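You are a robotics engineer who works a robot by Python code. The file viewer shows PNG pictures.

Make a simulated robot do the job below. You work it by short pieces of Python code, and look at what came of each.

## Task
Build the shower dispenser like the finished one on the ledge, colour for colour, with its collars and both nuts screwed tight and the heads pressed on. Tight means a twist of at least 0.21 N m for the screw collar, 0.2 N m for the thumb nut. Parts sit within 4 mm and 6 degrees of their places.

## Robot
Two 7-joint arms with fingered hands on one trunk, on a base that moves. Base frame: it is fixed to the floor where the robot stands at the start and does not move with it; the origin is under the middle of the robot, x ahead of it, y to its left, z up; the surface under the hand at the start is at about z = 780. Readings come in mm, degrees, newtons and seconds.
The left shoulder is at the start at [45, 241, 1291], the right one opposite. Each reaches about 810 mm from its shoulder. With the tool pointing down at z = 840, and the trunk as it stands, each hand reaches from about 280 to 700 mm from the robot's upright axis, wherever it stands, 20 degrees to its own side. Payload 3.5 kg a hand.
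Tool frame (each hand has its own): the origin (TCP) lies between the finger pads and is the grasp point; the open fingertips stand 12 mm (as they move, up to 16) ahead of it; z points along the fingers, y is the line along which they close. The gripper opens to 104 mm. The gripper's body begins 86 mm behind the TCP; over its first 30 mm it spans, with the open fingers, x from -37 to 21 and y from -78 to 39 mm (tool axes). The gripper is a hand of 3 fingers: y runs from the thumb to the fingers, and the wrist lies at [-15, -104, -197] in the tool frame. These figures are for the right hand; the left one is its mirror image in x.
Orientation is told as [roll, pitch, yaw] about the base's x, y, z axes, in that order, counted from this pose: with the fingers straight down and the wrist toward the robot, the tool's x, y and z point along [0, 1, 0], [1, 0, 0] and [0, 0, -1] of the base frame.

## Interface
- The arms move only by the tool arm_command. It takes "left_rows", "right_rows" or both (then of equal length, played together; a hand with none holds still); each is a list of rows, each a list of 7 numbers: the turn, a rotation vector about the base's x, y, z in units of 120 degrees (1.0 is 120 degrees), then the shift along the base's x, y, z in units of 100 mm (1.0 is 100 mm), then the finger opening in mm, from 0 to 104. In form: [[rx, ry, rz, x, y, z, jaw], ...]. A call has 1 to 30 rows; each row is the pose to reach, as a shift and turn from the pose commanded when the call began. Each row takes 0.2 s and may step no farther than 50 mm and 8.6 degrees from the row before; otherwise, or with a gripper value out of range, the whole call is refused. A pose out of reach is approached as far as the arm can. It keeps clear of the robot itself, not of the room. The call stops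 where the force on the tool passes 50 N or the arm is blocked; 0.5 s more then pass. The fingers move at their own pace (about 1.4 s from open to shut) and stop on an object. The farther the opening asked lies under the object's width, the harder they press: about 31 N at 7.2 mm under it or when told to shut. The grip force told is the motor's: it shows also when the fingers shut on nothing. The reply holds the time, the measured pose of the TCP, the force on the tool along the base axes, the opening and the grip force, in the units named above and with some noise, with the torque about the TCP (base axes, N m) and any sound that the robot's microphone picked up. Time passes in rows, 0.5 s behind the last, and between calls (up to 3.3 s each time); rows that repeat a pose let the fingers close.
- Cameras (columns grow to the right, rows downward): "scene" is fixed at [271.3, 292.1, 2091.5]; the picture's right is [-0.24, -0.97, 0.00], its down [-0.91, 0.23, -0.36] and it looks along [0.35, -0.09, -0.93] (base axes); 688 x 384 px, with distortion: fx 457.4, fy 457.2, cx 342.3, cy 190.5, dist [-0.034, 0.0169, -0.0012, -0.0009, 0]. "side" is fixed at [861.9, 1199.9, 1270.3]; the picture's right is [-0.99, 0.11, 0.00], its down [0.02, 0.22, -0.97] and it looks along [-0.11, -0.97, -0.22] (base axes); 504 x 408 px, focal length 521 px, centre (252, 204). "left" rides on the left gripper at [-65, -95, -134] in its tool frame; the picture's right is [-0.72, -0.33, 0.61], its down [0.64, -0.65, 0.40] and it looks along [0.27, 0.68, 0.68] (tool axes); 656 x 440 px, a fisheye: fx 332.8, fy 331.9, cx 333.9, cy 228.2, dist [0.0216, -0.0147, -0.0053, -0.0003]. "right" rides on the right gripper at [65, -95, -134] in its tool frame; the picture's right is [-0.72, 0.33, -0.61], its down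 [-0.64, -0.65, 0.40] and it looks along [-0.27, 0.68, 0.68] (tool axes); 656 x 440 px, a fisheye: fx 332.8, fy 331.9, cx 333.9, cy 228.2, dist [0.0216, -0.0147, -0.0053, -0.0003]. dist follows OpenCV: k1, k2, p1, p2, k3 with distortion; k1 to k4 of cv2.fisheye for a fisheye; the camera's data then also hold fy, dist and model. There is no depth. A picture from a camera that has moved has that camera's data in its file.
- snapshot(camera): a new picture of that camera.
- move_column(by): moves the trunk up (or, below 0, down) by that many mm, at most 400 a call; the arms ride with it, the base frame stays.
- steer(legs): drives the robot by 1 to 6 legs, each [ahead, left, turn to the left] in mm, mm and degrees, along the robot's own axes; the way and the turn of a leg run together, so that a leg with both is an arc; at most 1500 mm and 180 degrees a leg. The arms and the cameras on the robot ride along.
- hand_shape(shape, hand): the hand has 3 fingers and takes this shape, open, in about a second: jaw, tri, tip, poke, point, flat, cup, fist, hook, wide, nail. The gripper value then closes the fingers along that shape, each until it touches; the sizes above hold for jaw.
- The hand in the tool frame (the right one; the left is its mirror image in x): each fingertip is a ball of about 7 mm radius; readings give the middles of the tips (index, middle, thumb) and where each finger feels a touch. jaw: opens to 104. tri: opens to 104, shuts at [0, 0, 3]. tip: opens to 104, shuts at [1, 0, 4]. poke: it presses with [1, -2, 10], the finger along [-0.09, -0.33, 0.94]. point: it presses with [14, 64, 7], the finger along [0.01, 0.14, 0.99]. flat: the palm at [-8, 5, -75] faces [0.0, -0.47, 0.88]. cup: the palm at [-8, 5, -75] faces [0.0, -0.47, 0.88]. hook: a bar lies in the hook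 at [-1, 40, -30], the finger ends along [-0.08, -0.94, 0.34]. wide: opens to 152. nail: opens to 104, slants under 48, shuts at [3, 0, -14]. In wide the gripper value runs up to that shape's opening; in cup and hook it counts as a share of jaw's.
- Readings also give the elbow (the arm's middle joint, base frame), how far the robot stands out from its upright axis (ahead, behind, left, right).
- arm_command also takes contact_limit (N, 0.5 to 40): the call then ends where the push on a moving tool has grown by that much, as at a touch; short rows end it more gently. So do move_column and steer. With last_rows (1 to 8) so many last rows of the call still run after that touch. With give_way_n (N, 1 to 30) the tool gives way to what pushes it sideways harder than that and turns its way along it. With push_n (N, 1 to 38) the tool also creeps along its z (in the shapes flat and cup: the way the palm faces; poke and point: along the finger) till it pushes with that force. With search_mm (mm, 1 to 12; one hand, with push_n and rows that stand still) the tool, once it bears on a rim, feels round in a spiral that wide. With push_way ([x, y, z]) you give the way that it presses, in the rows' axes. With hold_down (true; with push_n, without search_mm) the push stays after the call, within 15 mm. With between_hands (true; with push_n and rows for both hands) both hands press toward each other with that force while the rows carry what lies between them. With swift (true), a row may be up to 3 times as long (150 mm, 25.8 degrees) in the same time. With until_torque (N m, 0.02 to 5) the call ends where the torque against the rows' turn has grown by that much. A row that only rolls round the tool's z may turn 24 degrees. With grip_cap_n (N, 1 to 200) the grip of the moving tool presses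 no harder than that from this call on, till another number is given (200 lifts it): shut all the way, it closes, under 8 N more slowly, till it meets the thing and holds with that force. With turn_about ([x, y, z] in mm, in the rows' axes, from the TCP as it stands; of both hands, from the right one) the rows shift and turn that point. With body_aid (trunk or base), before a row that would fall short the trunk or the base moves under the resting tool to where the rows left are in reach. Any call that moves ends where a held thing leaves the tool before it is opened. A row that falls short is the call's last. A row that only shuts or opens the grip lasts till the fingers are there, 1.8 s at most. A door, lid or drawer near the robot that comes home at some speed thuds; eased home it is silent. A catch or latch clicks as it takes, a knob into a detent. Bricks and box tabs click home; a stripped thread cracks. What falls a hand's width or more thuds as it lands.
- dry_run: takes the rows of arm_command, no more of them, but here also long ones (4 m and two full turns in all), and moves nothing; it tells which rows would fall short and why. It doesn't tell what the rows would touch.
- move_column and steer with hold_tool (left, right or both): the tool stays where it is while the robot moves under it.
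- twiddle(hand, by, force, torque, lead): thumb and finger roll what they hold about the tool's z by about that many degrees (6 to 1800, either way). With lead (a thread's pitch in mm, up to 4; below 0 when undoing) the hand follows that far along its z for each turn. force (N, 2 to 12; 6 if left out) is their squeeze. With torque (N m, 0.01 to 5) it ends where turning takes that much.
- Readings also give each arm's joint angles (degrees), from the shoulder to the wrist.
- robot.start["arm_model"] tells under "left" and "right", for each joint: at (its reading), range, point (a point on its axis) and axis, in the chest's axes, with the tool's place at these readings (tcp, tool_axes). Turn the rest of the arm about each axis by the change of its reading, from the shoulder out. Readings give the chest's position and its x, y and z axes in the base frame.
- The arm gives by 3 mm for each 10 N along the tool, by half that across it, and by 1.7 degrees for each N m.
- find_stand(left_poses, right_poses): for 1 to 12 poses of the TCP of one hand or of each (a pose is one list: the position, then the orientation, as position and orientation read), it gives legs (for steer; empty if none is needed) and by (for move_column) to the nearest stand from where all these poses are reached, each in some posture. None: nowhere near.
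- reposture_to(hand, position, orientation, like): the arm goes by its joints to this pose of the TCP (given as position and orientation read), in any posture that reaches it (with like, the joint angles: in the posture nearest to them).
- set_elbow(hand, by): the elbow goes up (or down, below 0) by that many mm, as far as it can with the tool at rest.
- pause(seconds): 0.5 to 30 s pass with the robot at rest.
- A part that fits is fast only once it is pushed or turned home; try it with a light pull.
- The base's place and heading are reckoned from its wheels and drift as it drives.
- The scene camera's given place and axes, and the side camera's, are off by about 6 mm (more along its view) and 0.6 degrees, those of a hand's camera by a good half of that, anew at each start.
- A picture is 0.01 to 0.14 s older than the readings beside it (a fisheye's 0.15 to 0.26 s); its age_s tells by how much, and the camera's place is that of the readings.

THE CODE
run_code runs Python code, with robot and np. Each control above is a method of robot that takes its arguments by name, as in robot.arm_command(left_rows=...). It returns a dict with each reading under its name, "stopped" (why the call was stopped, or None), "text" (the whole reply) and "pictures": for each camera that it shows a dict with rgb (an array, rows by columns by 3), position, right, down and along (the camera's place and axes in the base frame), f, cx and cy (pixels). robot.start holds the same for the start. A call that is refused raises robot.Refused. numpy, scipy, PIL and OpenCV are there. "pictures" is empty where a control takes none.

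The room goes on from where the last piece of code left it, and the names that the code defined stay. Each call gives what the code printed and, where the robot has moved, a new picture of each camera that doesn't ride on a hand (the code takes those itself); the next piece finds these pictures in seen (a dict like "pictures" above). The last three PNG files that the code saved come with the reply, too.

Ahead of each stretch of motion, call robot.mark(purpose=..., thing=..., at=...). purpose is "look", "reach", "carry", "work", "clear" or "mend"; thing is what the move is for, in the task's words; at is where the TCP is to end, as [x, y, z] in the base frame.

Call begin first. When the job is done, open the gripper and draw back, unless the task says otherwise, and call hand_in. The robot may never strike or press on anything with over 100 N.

Request:
begin()

```text
The code runs in /workdir/runs/start0.
time: 0.0
left_position: [422.9, 152.9, 1049.9]
left_orientation: [-0.1, 0.0, 0.0]
left_force: [-0.1, -0.4, -0.2]
left_moment: [-0.02, -0.02, -0.01]
left_finger_gap: 103.5
left_gripper_force: 0.2
left_shape: jaw
left_fingertips: [[-6.7, 58.1, 2.5], [11.6, 59.0, 4.4], [-0.3, -59.6, 1.6]]
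left_joint angles: [21.8, -8.0, -12.4, 132.7, -12.7, -114.8, 4.0]
left_elbow: [162.8, 190.7, 1015.5]
right_position: [496.8, -288.2, 1115.5]
right_orientation: [-0.1, 0.0, -0.1]
right_force: [0.2, 0.3, 0.1]
right_moment: [-0.02, -0.03, 0.0]
right_finger_gap: 103.6
right_gripper_force: 0.1
right_shape: jaw
right_fingertips: [[5.9, 58.0, 4.0], [-11.1, 58.7, 4.2], [0.3, -58.3, 1.7]]
right_joint angles: [42.0, 29.2, -8.3, 116.7, 31.1, -110.2, 20.7]
right_elbow: [231.9, -382.6, 1102.2]
trunk travel left (down, up): [-386.0, 368.0]
robot x, y, heading: [1.3, 0.6, 0.1]
stands out: [573.0, 240.0, 300.0, 454.0]
chest position: [25.6, 0.1, 1291.6]
chest axes: [[0.9976, 0.0, -0.0689], [0.0, 1.0, 0.0], [0.0689, 0.0, 0.9976]]
at 0 s; pictures: scene, side
```

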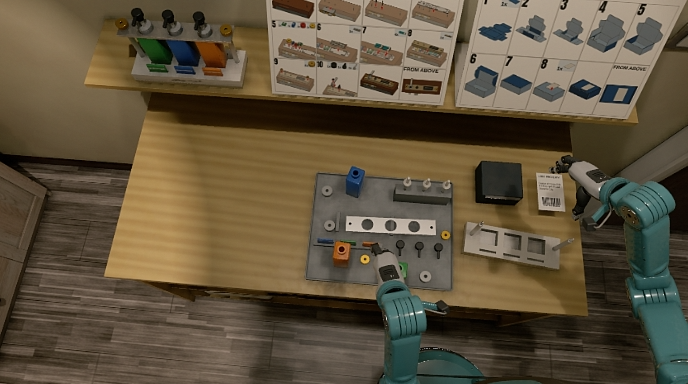

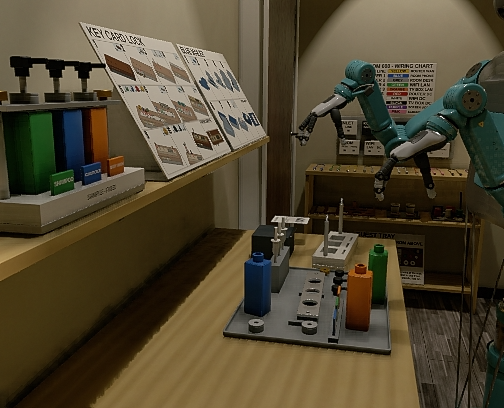

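```python
import numpy as np, cv2
from PIL import Image
print(robot.start.keys())
print(robot.start['arm_model'])
P=robot.start['pictures']
for k,v in P.items():
    print(k,{a:b for a,b in v.items() if a!='rgb'})
def crop(rgb,box,s,name):
    im=Image.fromarray(np.asarray(rgb).astype(np.uint8)).crop(box)
    im=im.resize((int(im.width*s),int(im.height*s)),Image.LANCZOS); im.save(name)
crop(P['scene']['rgb'],(290,145,600,305),5,'a.png')
L=robot.snapshot(camera='left'); R=robot.snapshot(camera='right')
print(L.keys())
crop(L['pictures']['left']['rgb'],(0,0,656,440),2,'b.png')
crop(R['pictures']['right']['rgb'],(0,0,656,440),2,'c.png')
print({a:b for a,b in L['pictures']['left'].items() if a!='rgb'})
```

```text
dict_keys(['stopped', 'text', 'time', 'left_position', 'left_orientation', 'left_force', 'left_moment', 'left_finger_gap', 'left_gripper_force', 'left_shape', 'left_fingertips', 'left_joint angles', 'left_elbow', 'right_position', 'right_orientation', 'right_force', 'right_moment', 'right_finger_gap', 'right_gripper_force', 'right_shape', 'right_fingertips', 'right_joint angles', 'right_elbow', 'trunk travel left (down, up)', 'robot x, y, heading', 'stands out', 'chest position', 'chest axes', 'pictures', 'arm_model'])
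{'left': {'at': [21.82, -7.98, -12.44, 132.67, -12.67, -114.81, 3.96], 'range': [[-66.0, 170.0], [-23.0, 147.0], [-147.0, 147.0], [2.0, 144.0], [-164.0, 164.0], [-115.0, 115.0], [-172.0, 172.0]], 'point': [[20.0, 173.5, 0.0], [20.0, 240.5, 0.0], [53.3, 227.9, -83.2], [156.7, 192.5, -266.1], [218.4, 179.8, -196.8], [295.8, 167.9, -24.4], [331.9, 168.0, -66.0]], 'axis': [[0.0, -1.0, 0.0], [0.9284, 0.0, 0.3717], [-0.3681, 0.1389, 0.9194], [-0.2504, -0.967, 0.0458], [-0.409, 0.0628, -0.9104], [-0.0519, -0.9976, -0.0455], [-0.6553, -0.0004, 0.7554]], 'slides': [False, False, False, False, False, False, False], 'tcp': [413.6, 152.9, -214.0], 'tool_axes': [[-0.0003, 1.0, 0.0002], [0.9976, 0.0003, 0.0688], [0.0688, 0.0002, -0.9976]]}, 'right': {'at': [42.04, 29.2, -8.31, 116.69, 31.15, -110.24, 20.68], 'range': [[-66.0, 170.0], [-23.0, 147.0], [-147.0, 147.0], [2.0, 144.0], [-164.0, 164.0], [-115.0, 115.0], [-172.0, 172.0]], 'point': [[20.0, -173.5, 0.0], [20.0, -240.5, 0.0], [72.9, -284.7, -58.7], [218.8, -384.1, -178.0], [282.7, -365.4, -112.2], [365.3, -302.6, 46.1], [401.4, -302.6, 4.6]], 'axis': [[0.0, -1.0, 0.0], [-0.7427, 0.0, -0.6697], [0.5845, -0.4879, -0.6483], [-0.216, -0.8637, 0.4553], [0.4362, 0.3319, 0.8364], [0.267, -0.9354, 0.2319], [0.6554, -0.0002, -0.7553]], 'slides': [False, False, False, False, False, False, False], 'tcp': [483.1, -287.5, -143.5], 'tool_axes': [[-0.0003, 1.0, -0.0004], [0.9976, 0.0003, 0.0688], [0.0688, -0.0004, -0.9976]]}}
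scene {'position': array([ 271.3,  292.1, 2091.5]), 'right': array([-0.243, -0.97 ,  0.   ]), 'down': array([-0.906 ,  0.227 , -0.3573]), 'along': array([ 0.3466, -0.0868, -0.934 ]), 'f': 457.4, 'cx': 342.3, 'cy': 190.5, 'fy': 457.2, 'dist': array([-0.034 ,  0.0169, -0.0012, -0.0009,  0.    ]), 'model': 'radial', 'age_s': 0.111}
right {'position': array([ 399.9, -223.1, 1249.3]), 'right': array([ 0.3273, -0.7186,  0.6136]), 'down': array([-0.6525, -0.6415, -0.4033]), 'along': array([ 0.6834, -0.2683, -0.6789]), 'f': 332.8, 'cx': 333.9, 'cy': 228.2, 'fy': 331.9, 'dist': array([ 0.0216, -0.0147, -0.0053, -0.0003]), 'model': 'fisheye', 'age_s': 0.216}
left {'position': array([ 328.4,   87.4, 1184.1]), 'right': array([-0.3256, -0.7191, -0.6139]), 'down': array([-0.6529,  0.6406, -0.4041]), 'along': array([ 0.6838,  0.2691, -0.6782]), 'f': 332.8, 'cx': 333.9, 'cy': 228.2, 'fy': 331.9, 'dist': array([ 0.0216, -0.0147, -0.0053, -0.0003]), 'model': 'fisheye', 'age_s': 0.236}
side {'position': array([ 861.9, 1199.9, 1270.3]), 'right': array([-0.9939,  0.1104,  0.    ]), 'down': array([ 0.0246,  0.2215, -0.9749]), 'along': array([-0.1076, -0.9689, -0.2228]), 'f': 521.3, 'cx': 252.0, 'cy': 204.0, 'age_s': 0.133}
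dict_keys(['stopped', 'text', 'taken', 'pictures'])
{'position': array([ 328.4,   87.4, 1184.1]), 'right': array([-0.3256, -0.7191, -0.6139]), 'down': array([-0.6529,  0.6406, -0.4041]), 'along': array([ 0.6838,  0.2691, -0.6782]), 'f': 332.8, 'cx': 333.9, 'cy': 228.2, 'fy': 331.9, 'dist': array([ 0.0216, -0.0147, -0.0053, -0.0003]), 'model': 'fisheye', 'age_s': 0.236}
at 0 s; pictures: a.png, b.png, c.png
```

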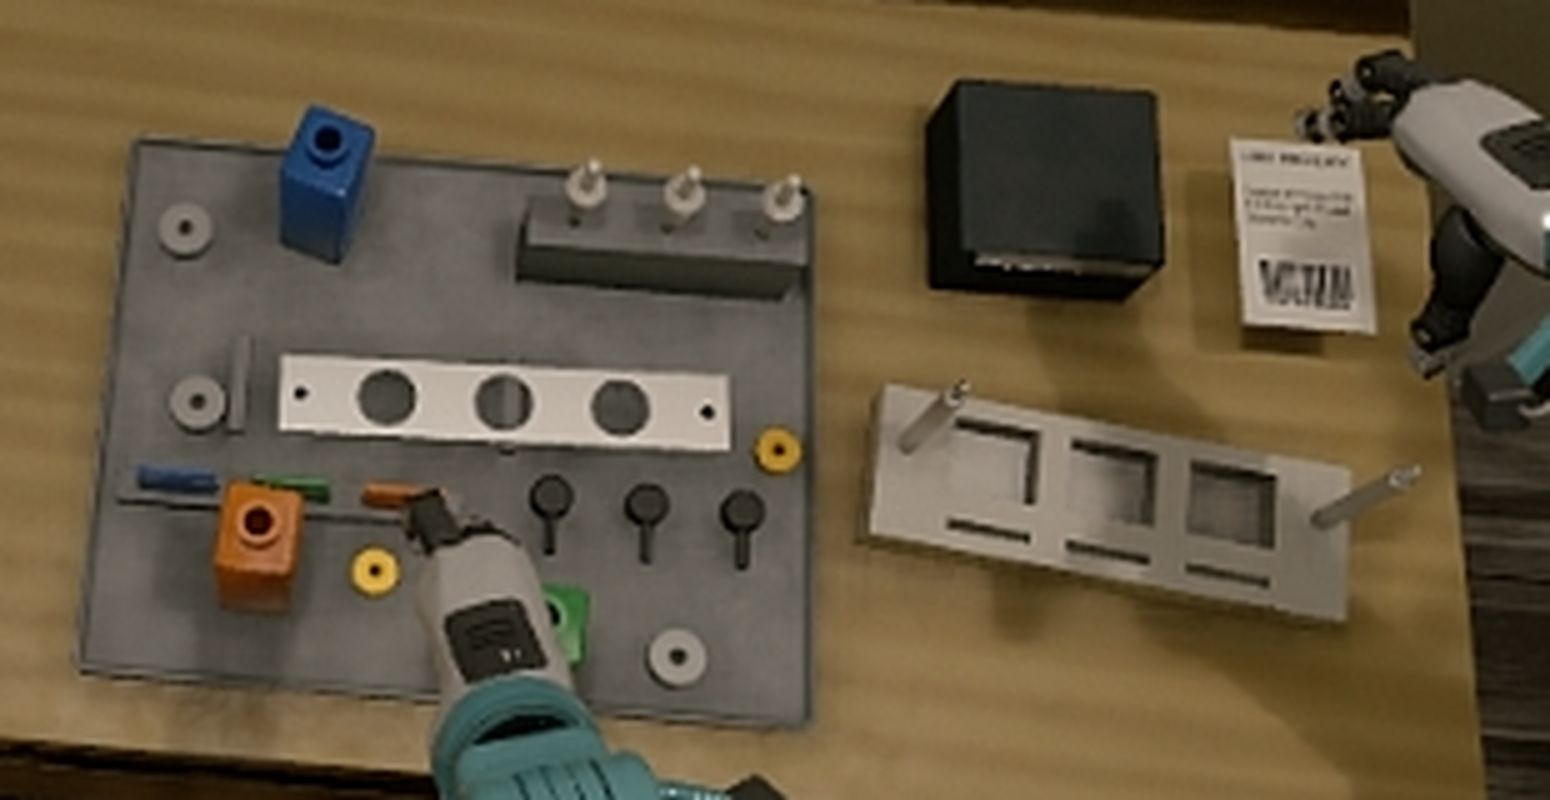

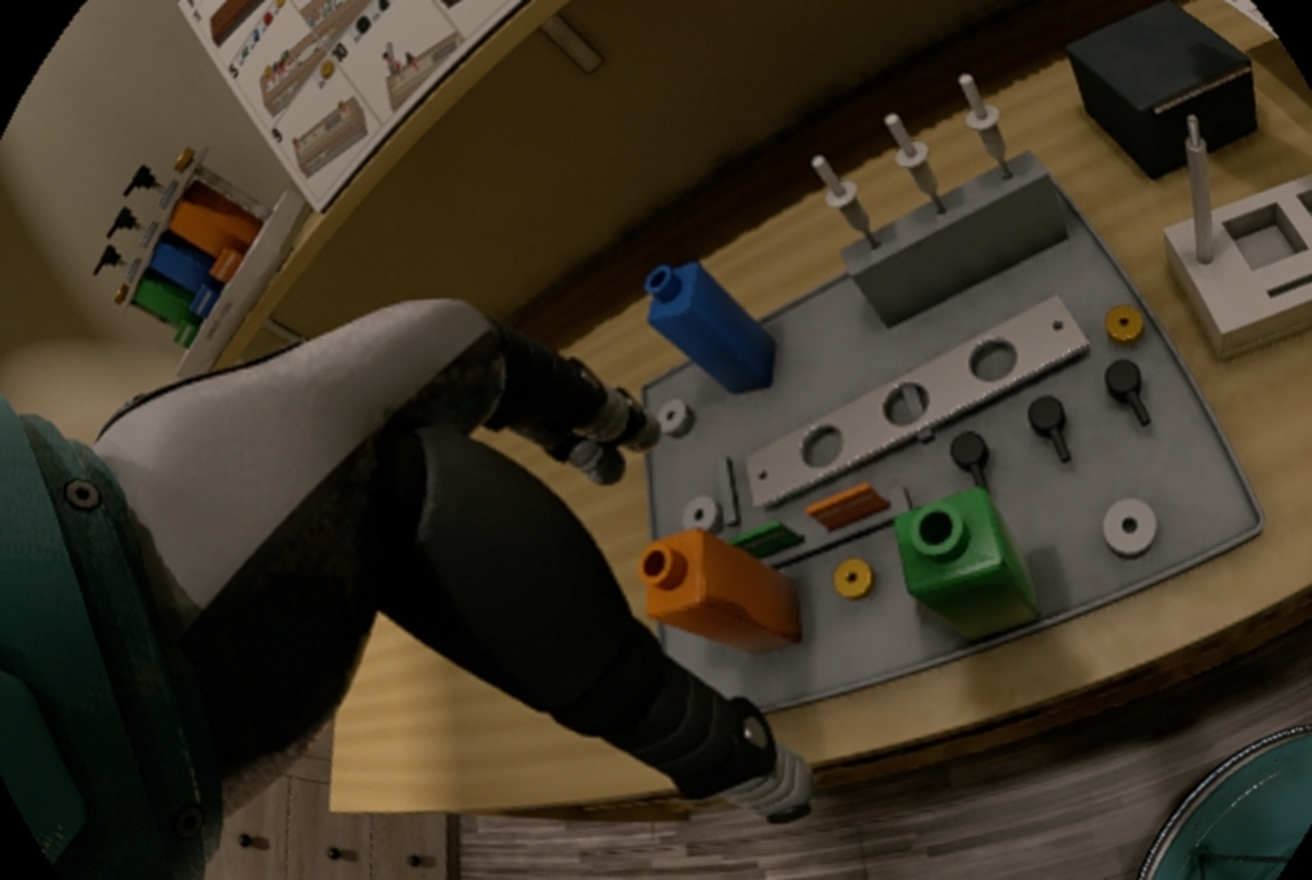

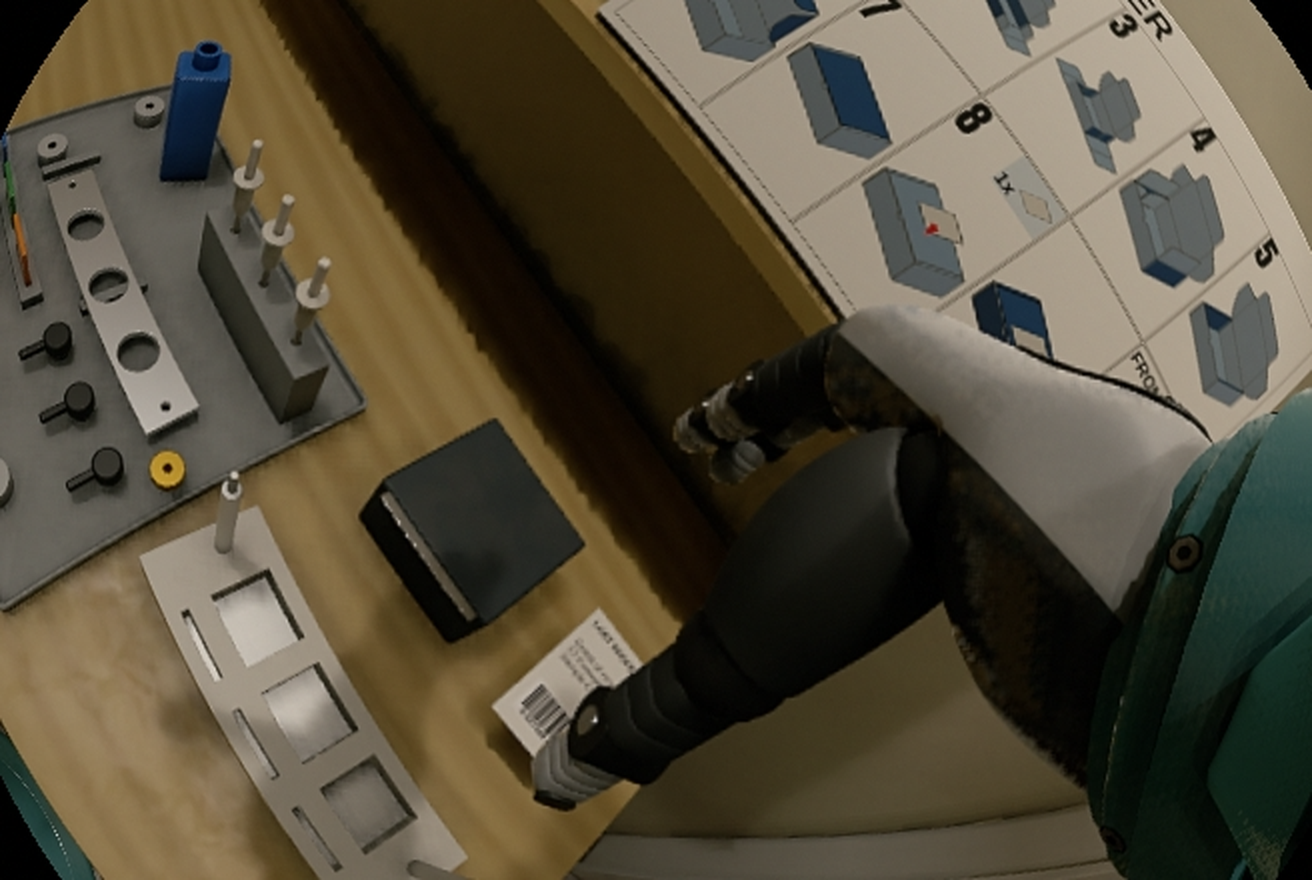

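```python
crop(P['scene']['rgb'],(105,0,260,100),9,'a.png')
crop(P['side']['rgb'],(0,40,170,250),6,'b.png')
crop(L['pictures']['left']['rgb'],(35,60,165,200),8,'c.png')
```

```text
at 0 s; pictures: a.png, b.png, c.png
```

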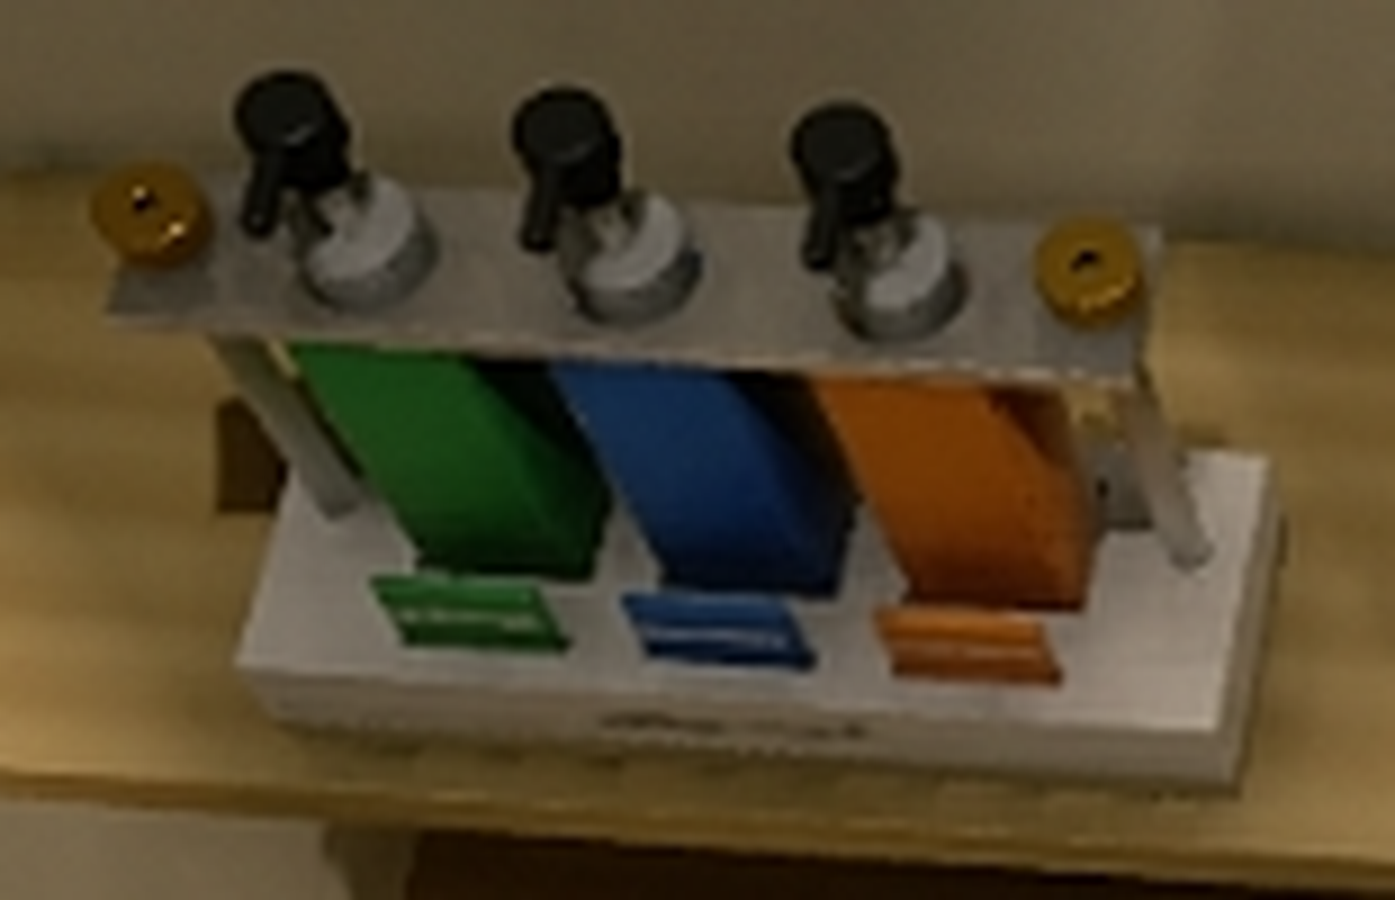

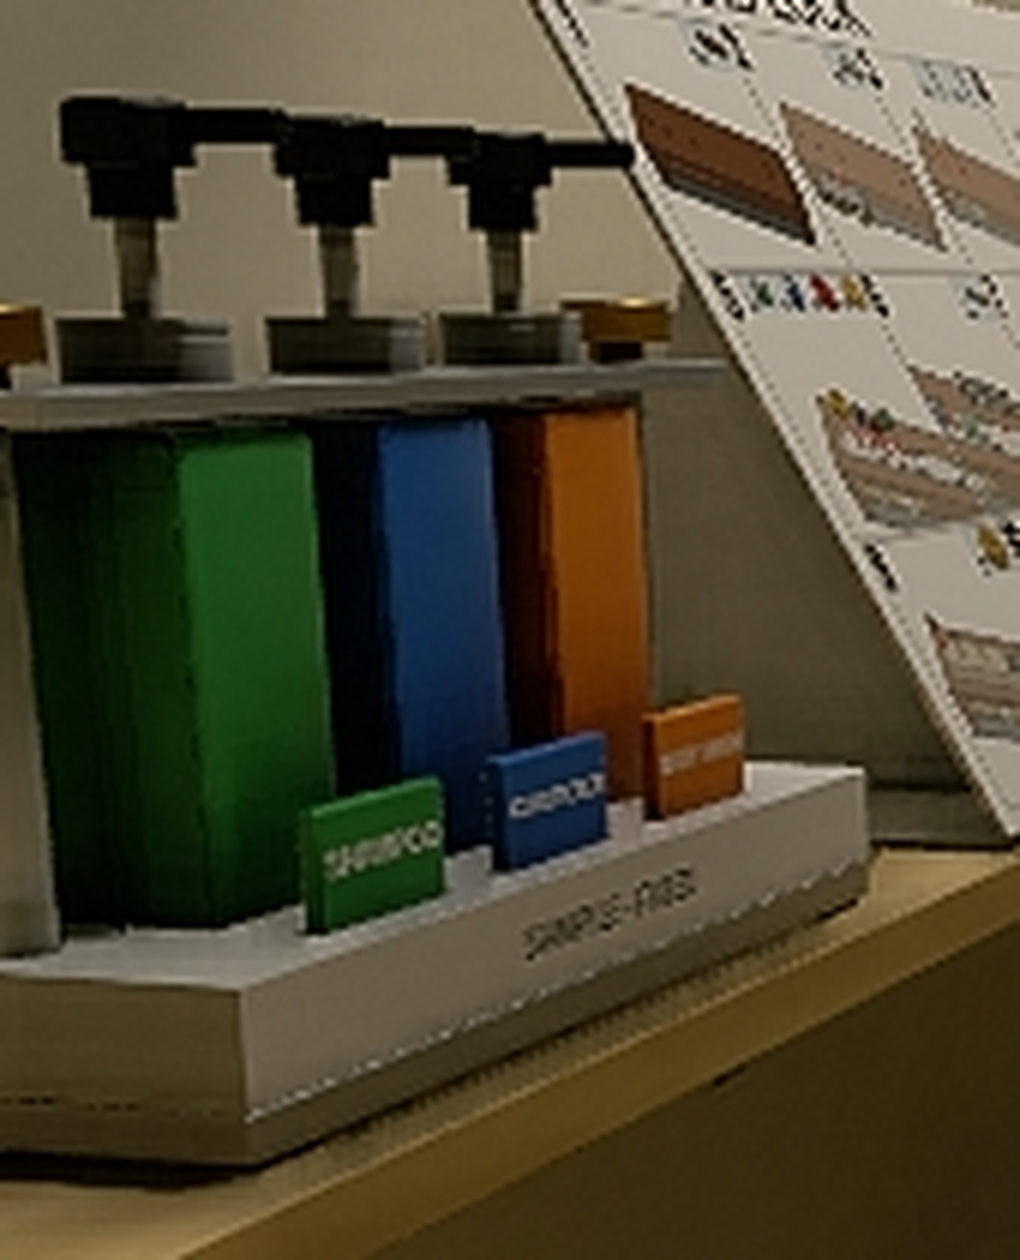

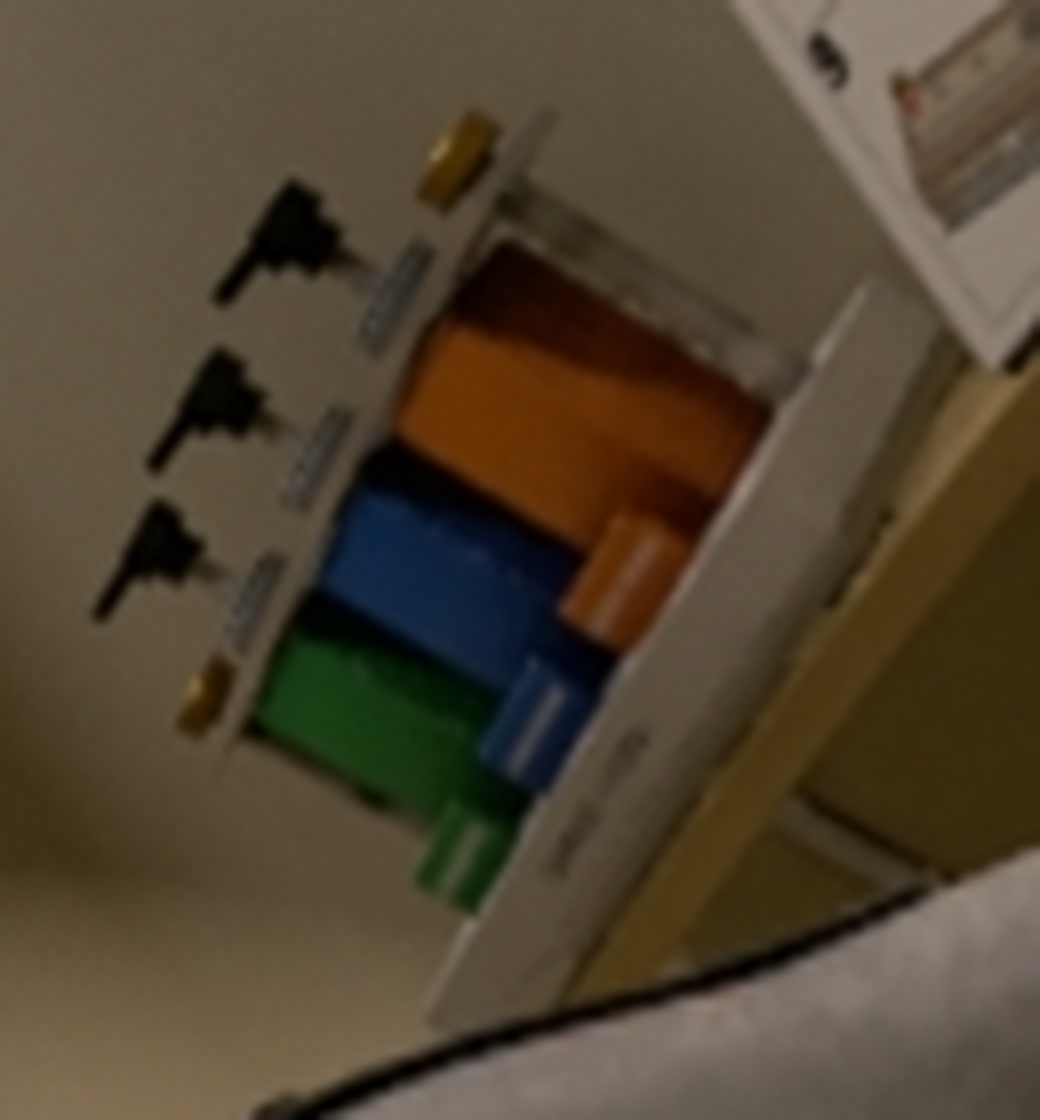

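```python
crop(P['side']['rgb'],(215,185,410,365),7,'a.png')
crop(L['pictures']['left']['rgb'],(310,20,656,360),4,'b.png')
crop(R['pictures']['right']['rgb'],(0,10,250,440),3.3,'c.png')
```

```text
at 0 s; pictures: a.png, b.png, c.png
```

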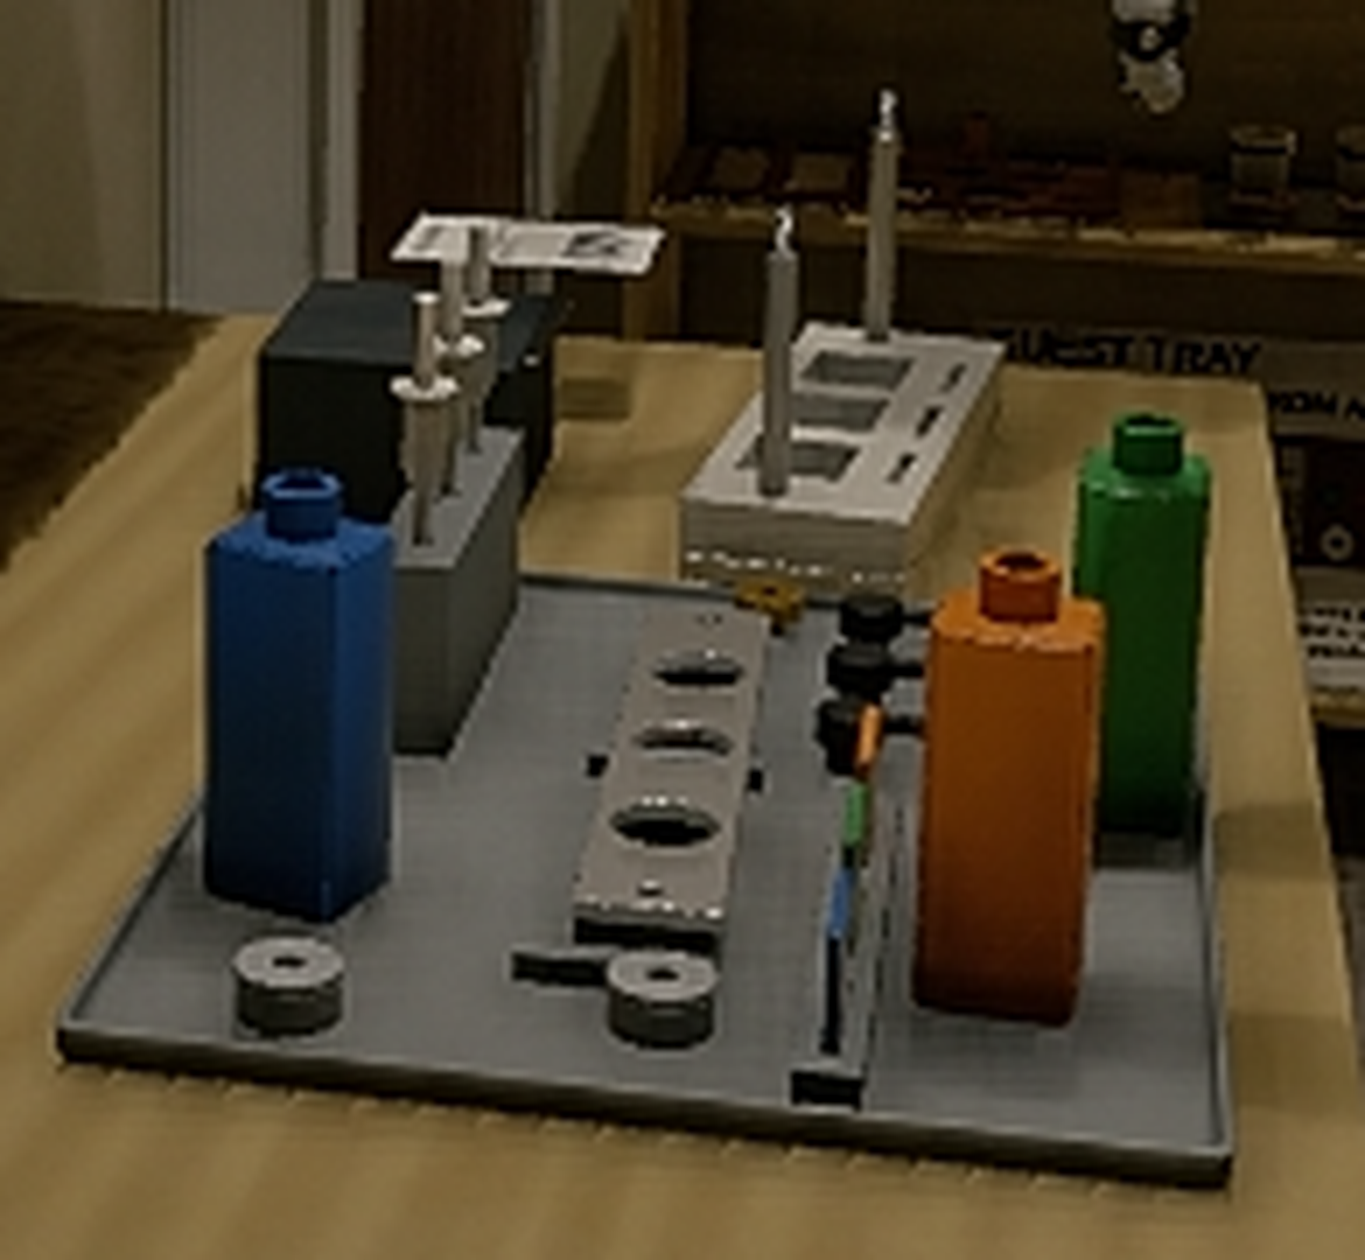

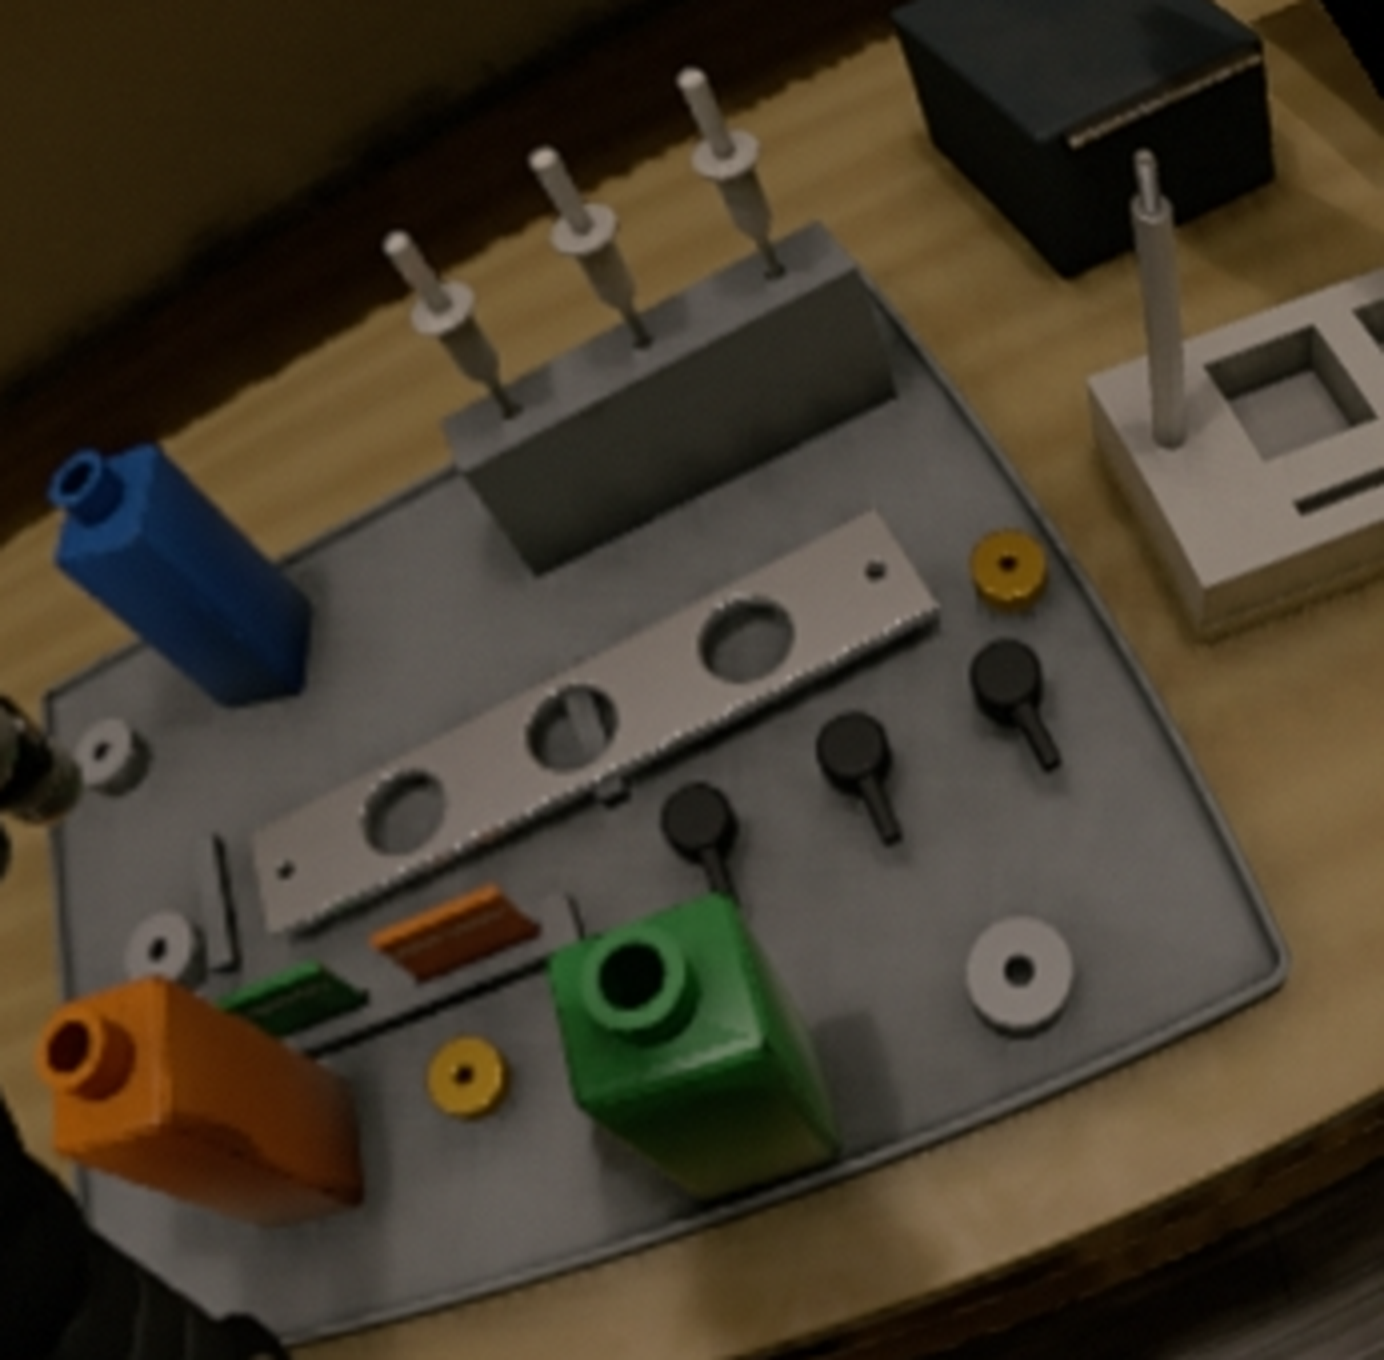

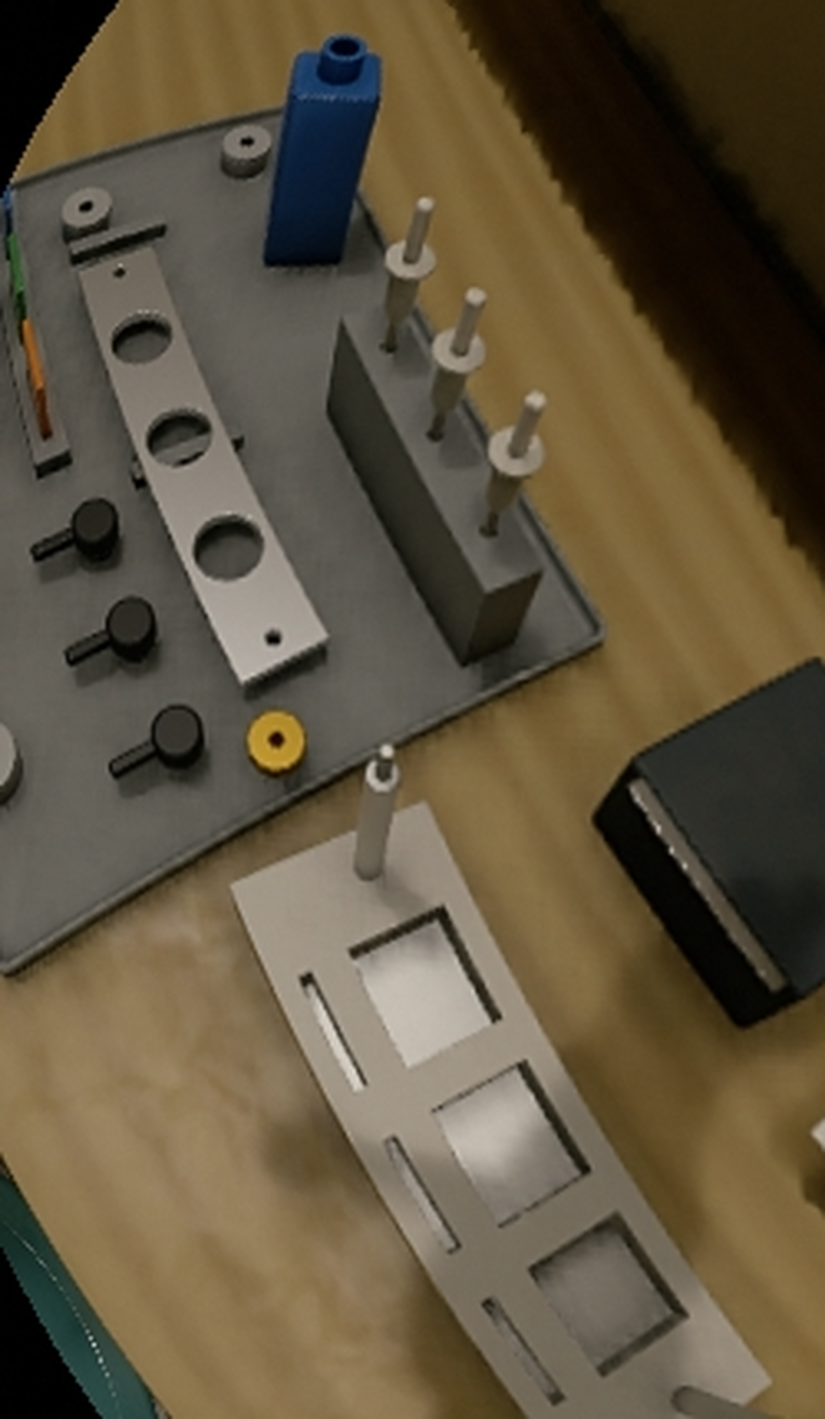

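```python
from scipy.spatial.transform import Rotation as Rot
from scipy.optimize import least_squares
import copy, pickle, time
np.set_printoptions(precision=2,suppress=True,linewidth=160)
def snap(cam,n=4):
    ims=[];c=None
    for i in range(n):
        r=robot.snapshot(camera=cam); c=r['pictures'][cam]; ims.append(np.asarray(c['rgb']).astype(np.float32))
    c=dict(c); c['rgb']=np.mean(ims,0); c['name']=cam
    return c
def camR(c):
    M=np.array([c['right'],c['down'],c['along']],float)
    u,s,vt=np.linalg.svd(M); return u@vt
def proj(c,X):
    X=np.atleast_2d(np.asarray(X,float)); q=(X-c['position'])@camR(c).T
    fx=c['f']; fy=c.get('fy',fx); m=c.get('model',None)
    if m=='fisheye':
        r=np.hypot(q[:,0],q[:,1]); th=np.arctan2(r,q[:,2]); k=c['dist']
        td=th*(1+k[0]*th**2+k[1]*th**4+k[2]*th**6+k[3]*th**8); s=td/np.maximum(r,1e-9)
        x=q[:,0]*s;y=q[:,1]*s
    else:
        x=q[:,0]/q[:,2];y=q[:,1]/q[:,2]
        if m=='radial':
            k1,k2,p1,p2,k3=c['dist']; r2=x*x+y*y; g=1+k1*r2+k2*r2**2+k3*r2**3
            x,y=x*g+2*p1*x*y+p2*(r2+2*x*x), y*g+p1*(r2+2*y*y)+2*p2*x*y
    return np.stack([fx*x+c['cx'],fy*y+c['cy']],1)
def ray(c,uv):
    uv=np.atleast_2d(np.asarray(uv,float)); fx=c['f']; fy=c.get('fy',fx); m=c.get('model',None)
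    x=(uv[:,0]-c['cx'])/fx; y=(uv[:,1]-c['cy'])/fy
    if m=='fisheye':
        td=np.hypot(x,y); th=td.copy(); k=c['dist']
        for i in range(20): th=td/(1+k[0]*th**2+k[1]*th**4+k[2]*th**6+k[3]*th**8)
        s=np.sin(th)/np.maximum(td,1e-9); d=np.stack([x*s,y*s,np.cos(th)],1)
    else:
        if m=='radial':
            k1,k2,p1,p2,k3=c['dist']; x0,y0=x.copy(),y.copy()
            for i in range(20):
                r2=x*x+y*y; g=1+k1*r2+k2*r2**2+k3*r2**3
                x,y=(x0-2*p1*x*y-p2*(r2+2*x*x))/g,(y0-p1*(r2+2*y*y)-2*p2*x*y)/g
        d=np.stack([x,y,np.ones_like(x)],1); d/=np.linalg.norm(d,axis=1)[:,None]
    return d@camR(c)
def onz(c,uv,z):
    d=ray(c,uv); t=(z-c['position'][2])/d[:,2]; return c['position']+d*t[:,None]
def tri(obs):
    A=np.zeros((3,3));b=np.zeros(3)
    for c,uv in obs:
        d=ray(c,uv)[0]; M=np.eye(3)-np.outer(d,d); A+=M;b+=M@c['position']
    X=np.linalg.solve(A,b); return X,[np.round(proj(c,X)[0]-uv,1) for c,uv in obs]
V={}
for k in ['scene','side','left','right']:
    V[k+'0']=snap(k,8)
def zoom(c,box,s,name,gam=0.8,grid=10,pts=None,lines=None):
    # pixel centres at integer coordinates; ticks on the border
    x0,y0,x1,y1=box; W=int((x1-x0)*s);H=int((y1-y0)*s)
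    M=np.array([[1/s,0,x0],[0,1/s,y0]],float)
    im=cv2.warpAffine(c['rgb'].astype(np.float32),M,(W,H),flags=cv2.INTER_CUBIC|cv2.WARP_INVERSE_MAP)
    im=(255*np.clip(im/ max(1,np.percentile(im,99.8)),0,1)**gam).astype(np.uint8).copy()
    if lines is not None:
        for l in lines:
            p=(proj(c,l)-[x0,y0])*s
            cv2.polylines(im,[np.round(p*16).astype(np.int32)],False,(255,0,255),1,cv2.LINE_AA,4)
    if pts is not None:
        for p in (proj(c,pts)-[x0,y0])*s:
            cv2.drawMarker(im,(int(round(p[0])),int(round(p[1]))),(255,0,0),cv2.MARKER_CROSS,9,1)
    if name: Image.fromarray(im).save(name)
    return im
zoom(V['scene0'],(300,155,460,295),8,'a.png')
zoom(V['scene0'],(450,195,590,285),10,'b.png')
zoom(V['left0'],(500,20,656,290),5,'c.png')
```

```text
at 0 s; pictures: a.png, b.png, c.png
```

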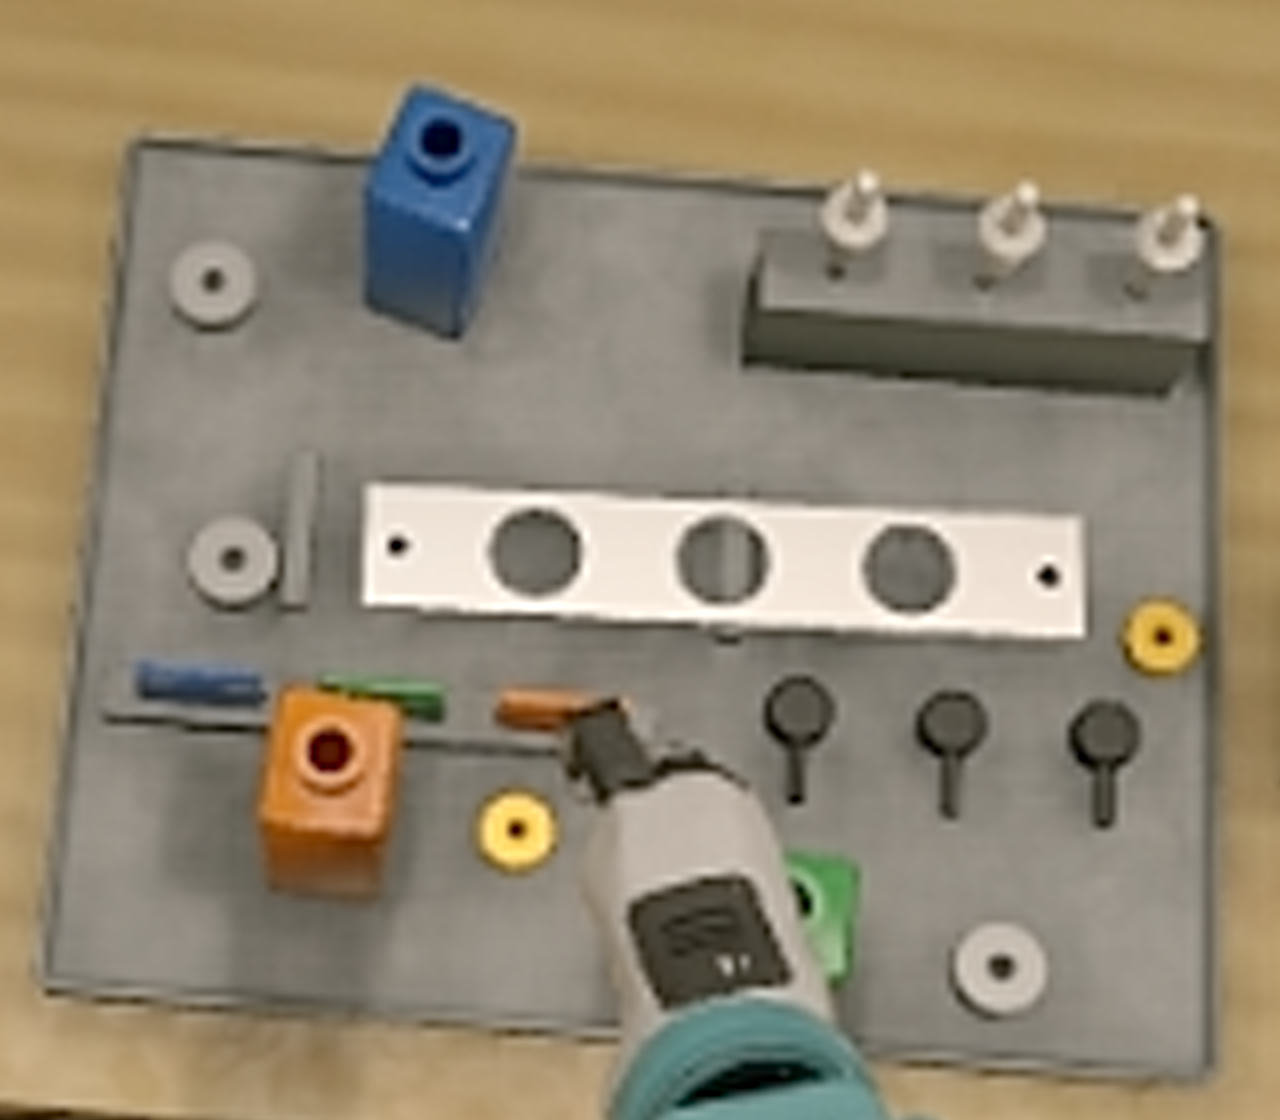

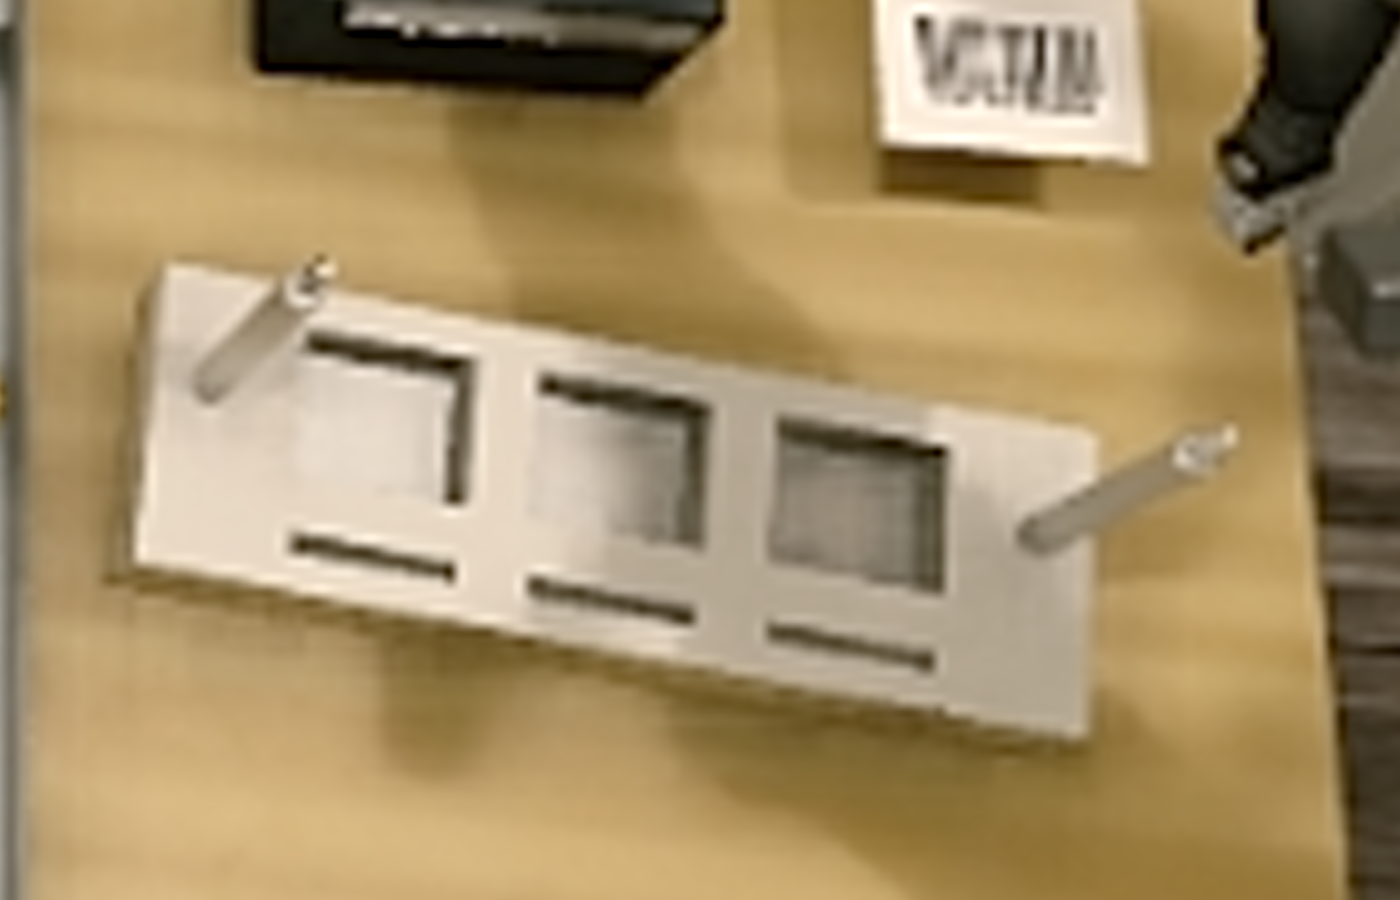

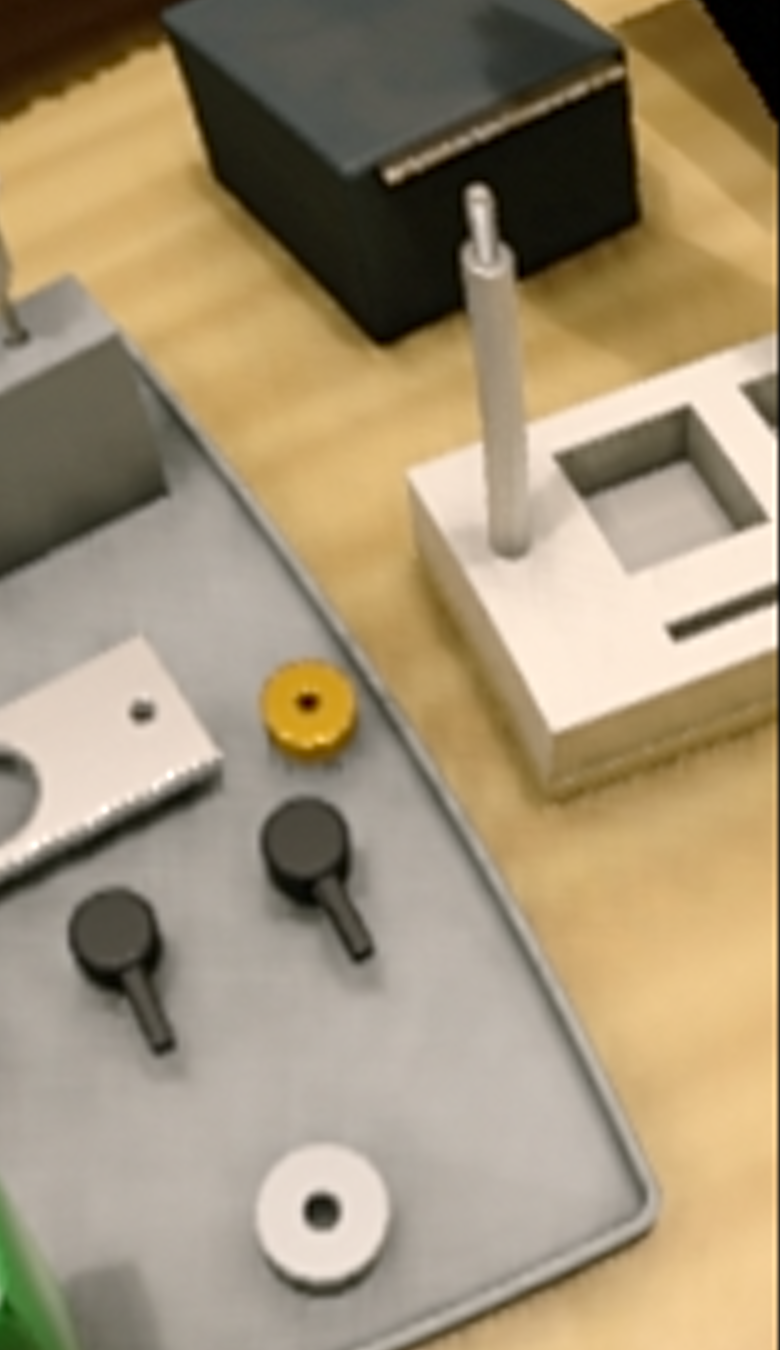

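```python
zoom(V['left0'],(310,60,530,330),5,'a.png')
zoom(V['right0'],(0,10,200,260),5.5,'b.png')
zoom(V['right0'],(50,220,250,440),6,'c.png')
```

```text
at 0 s; pictures: a.png, b.png, c.png
```

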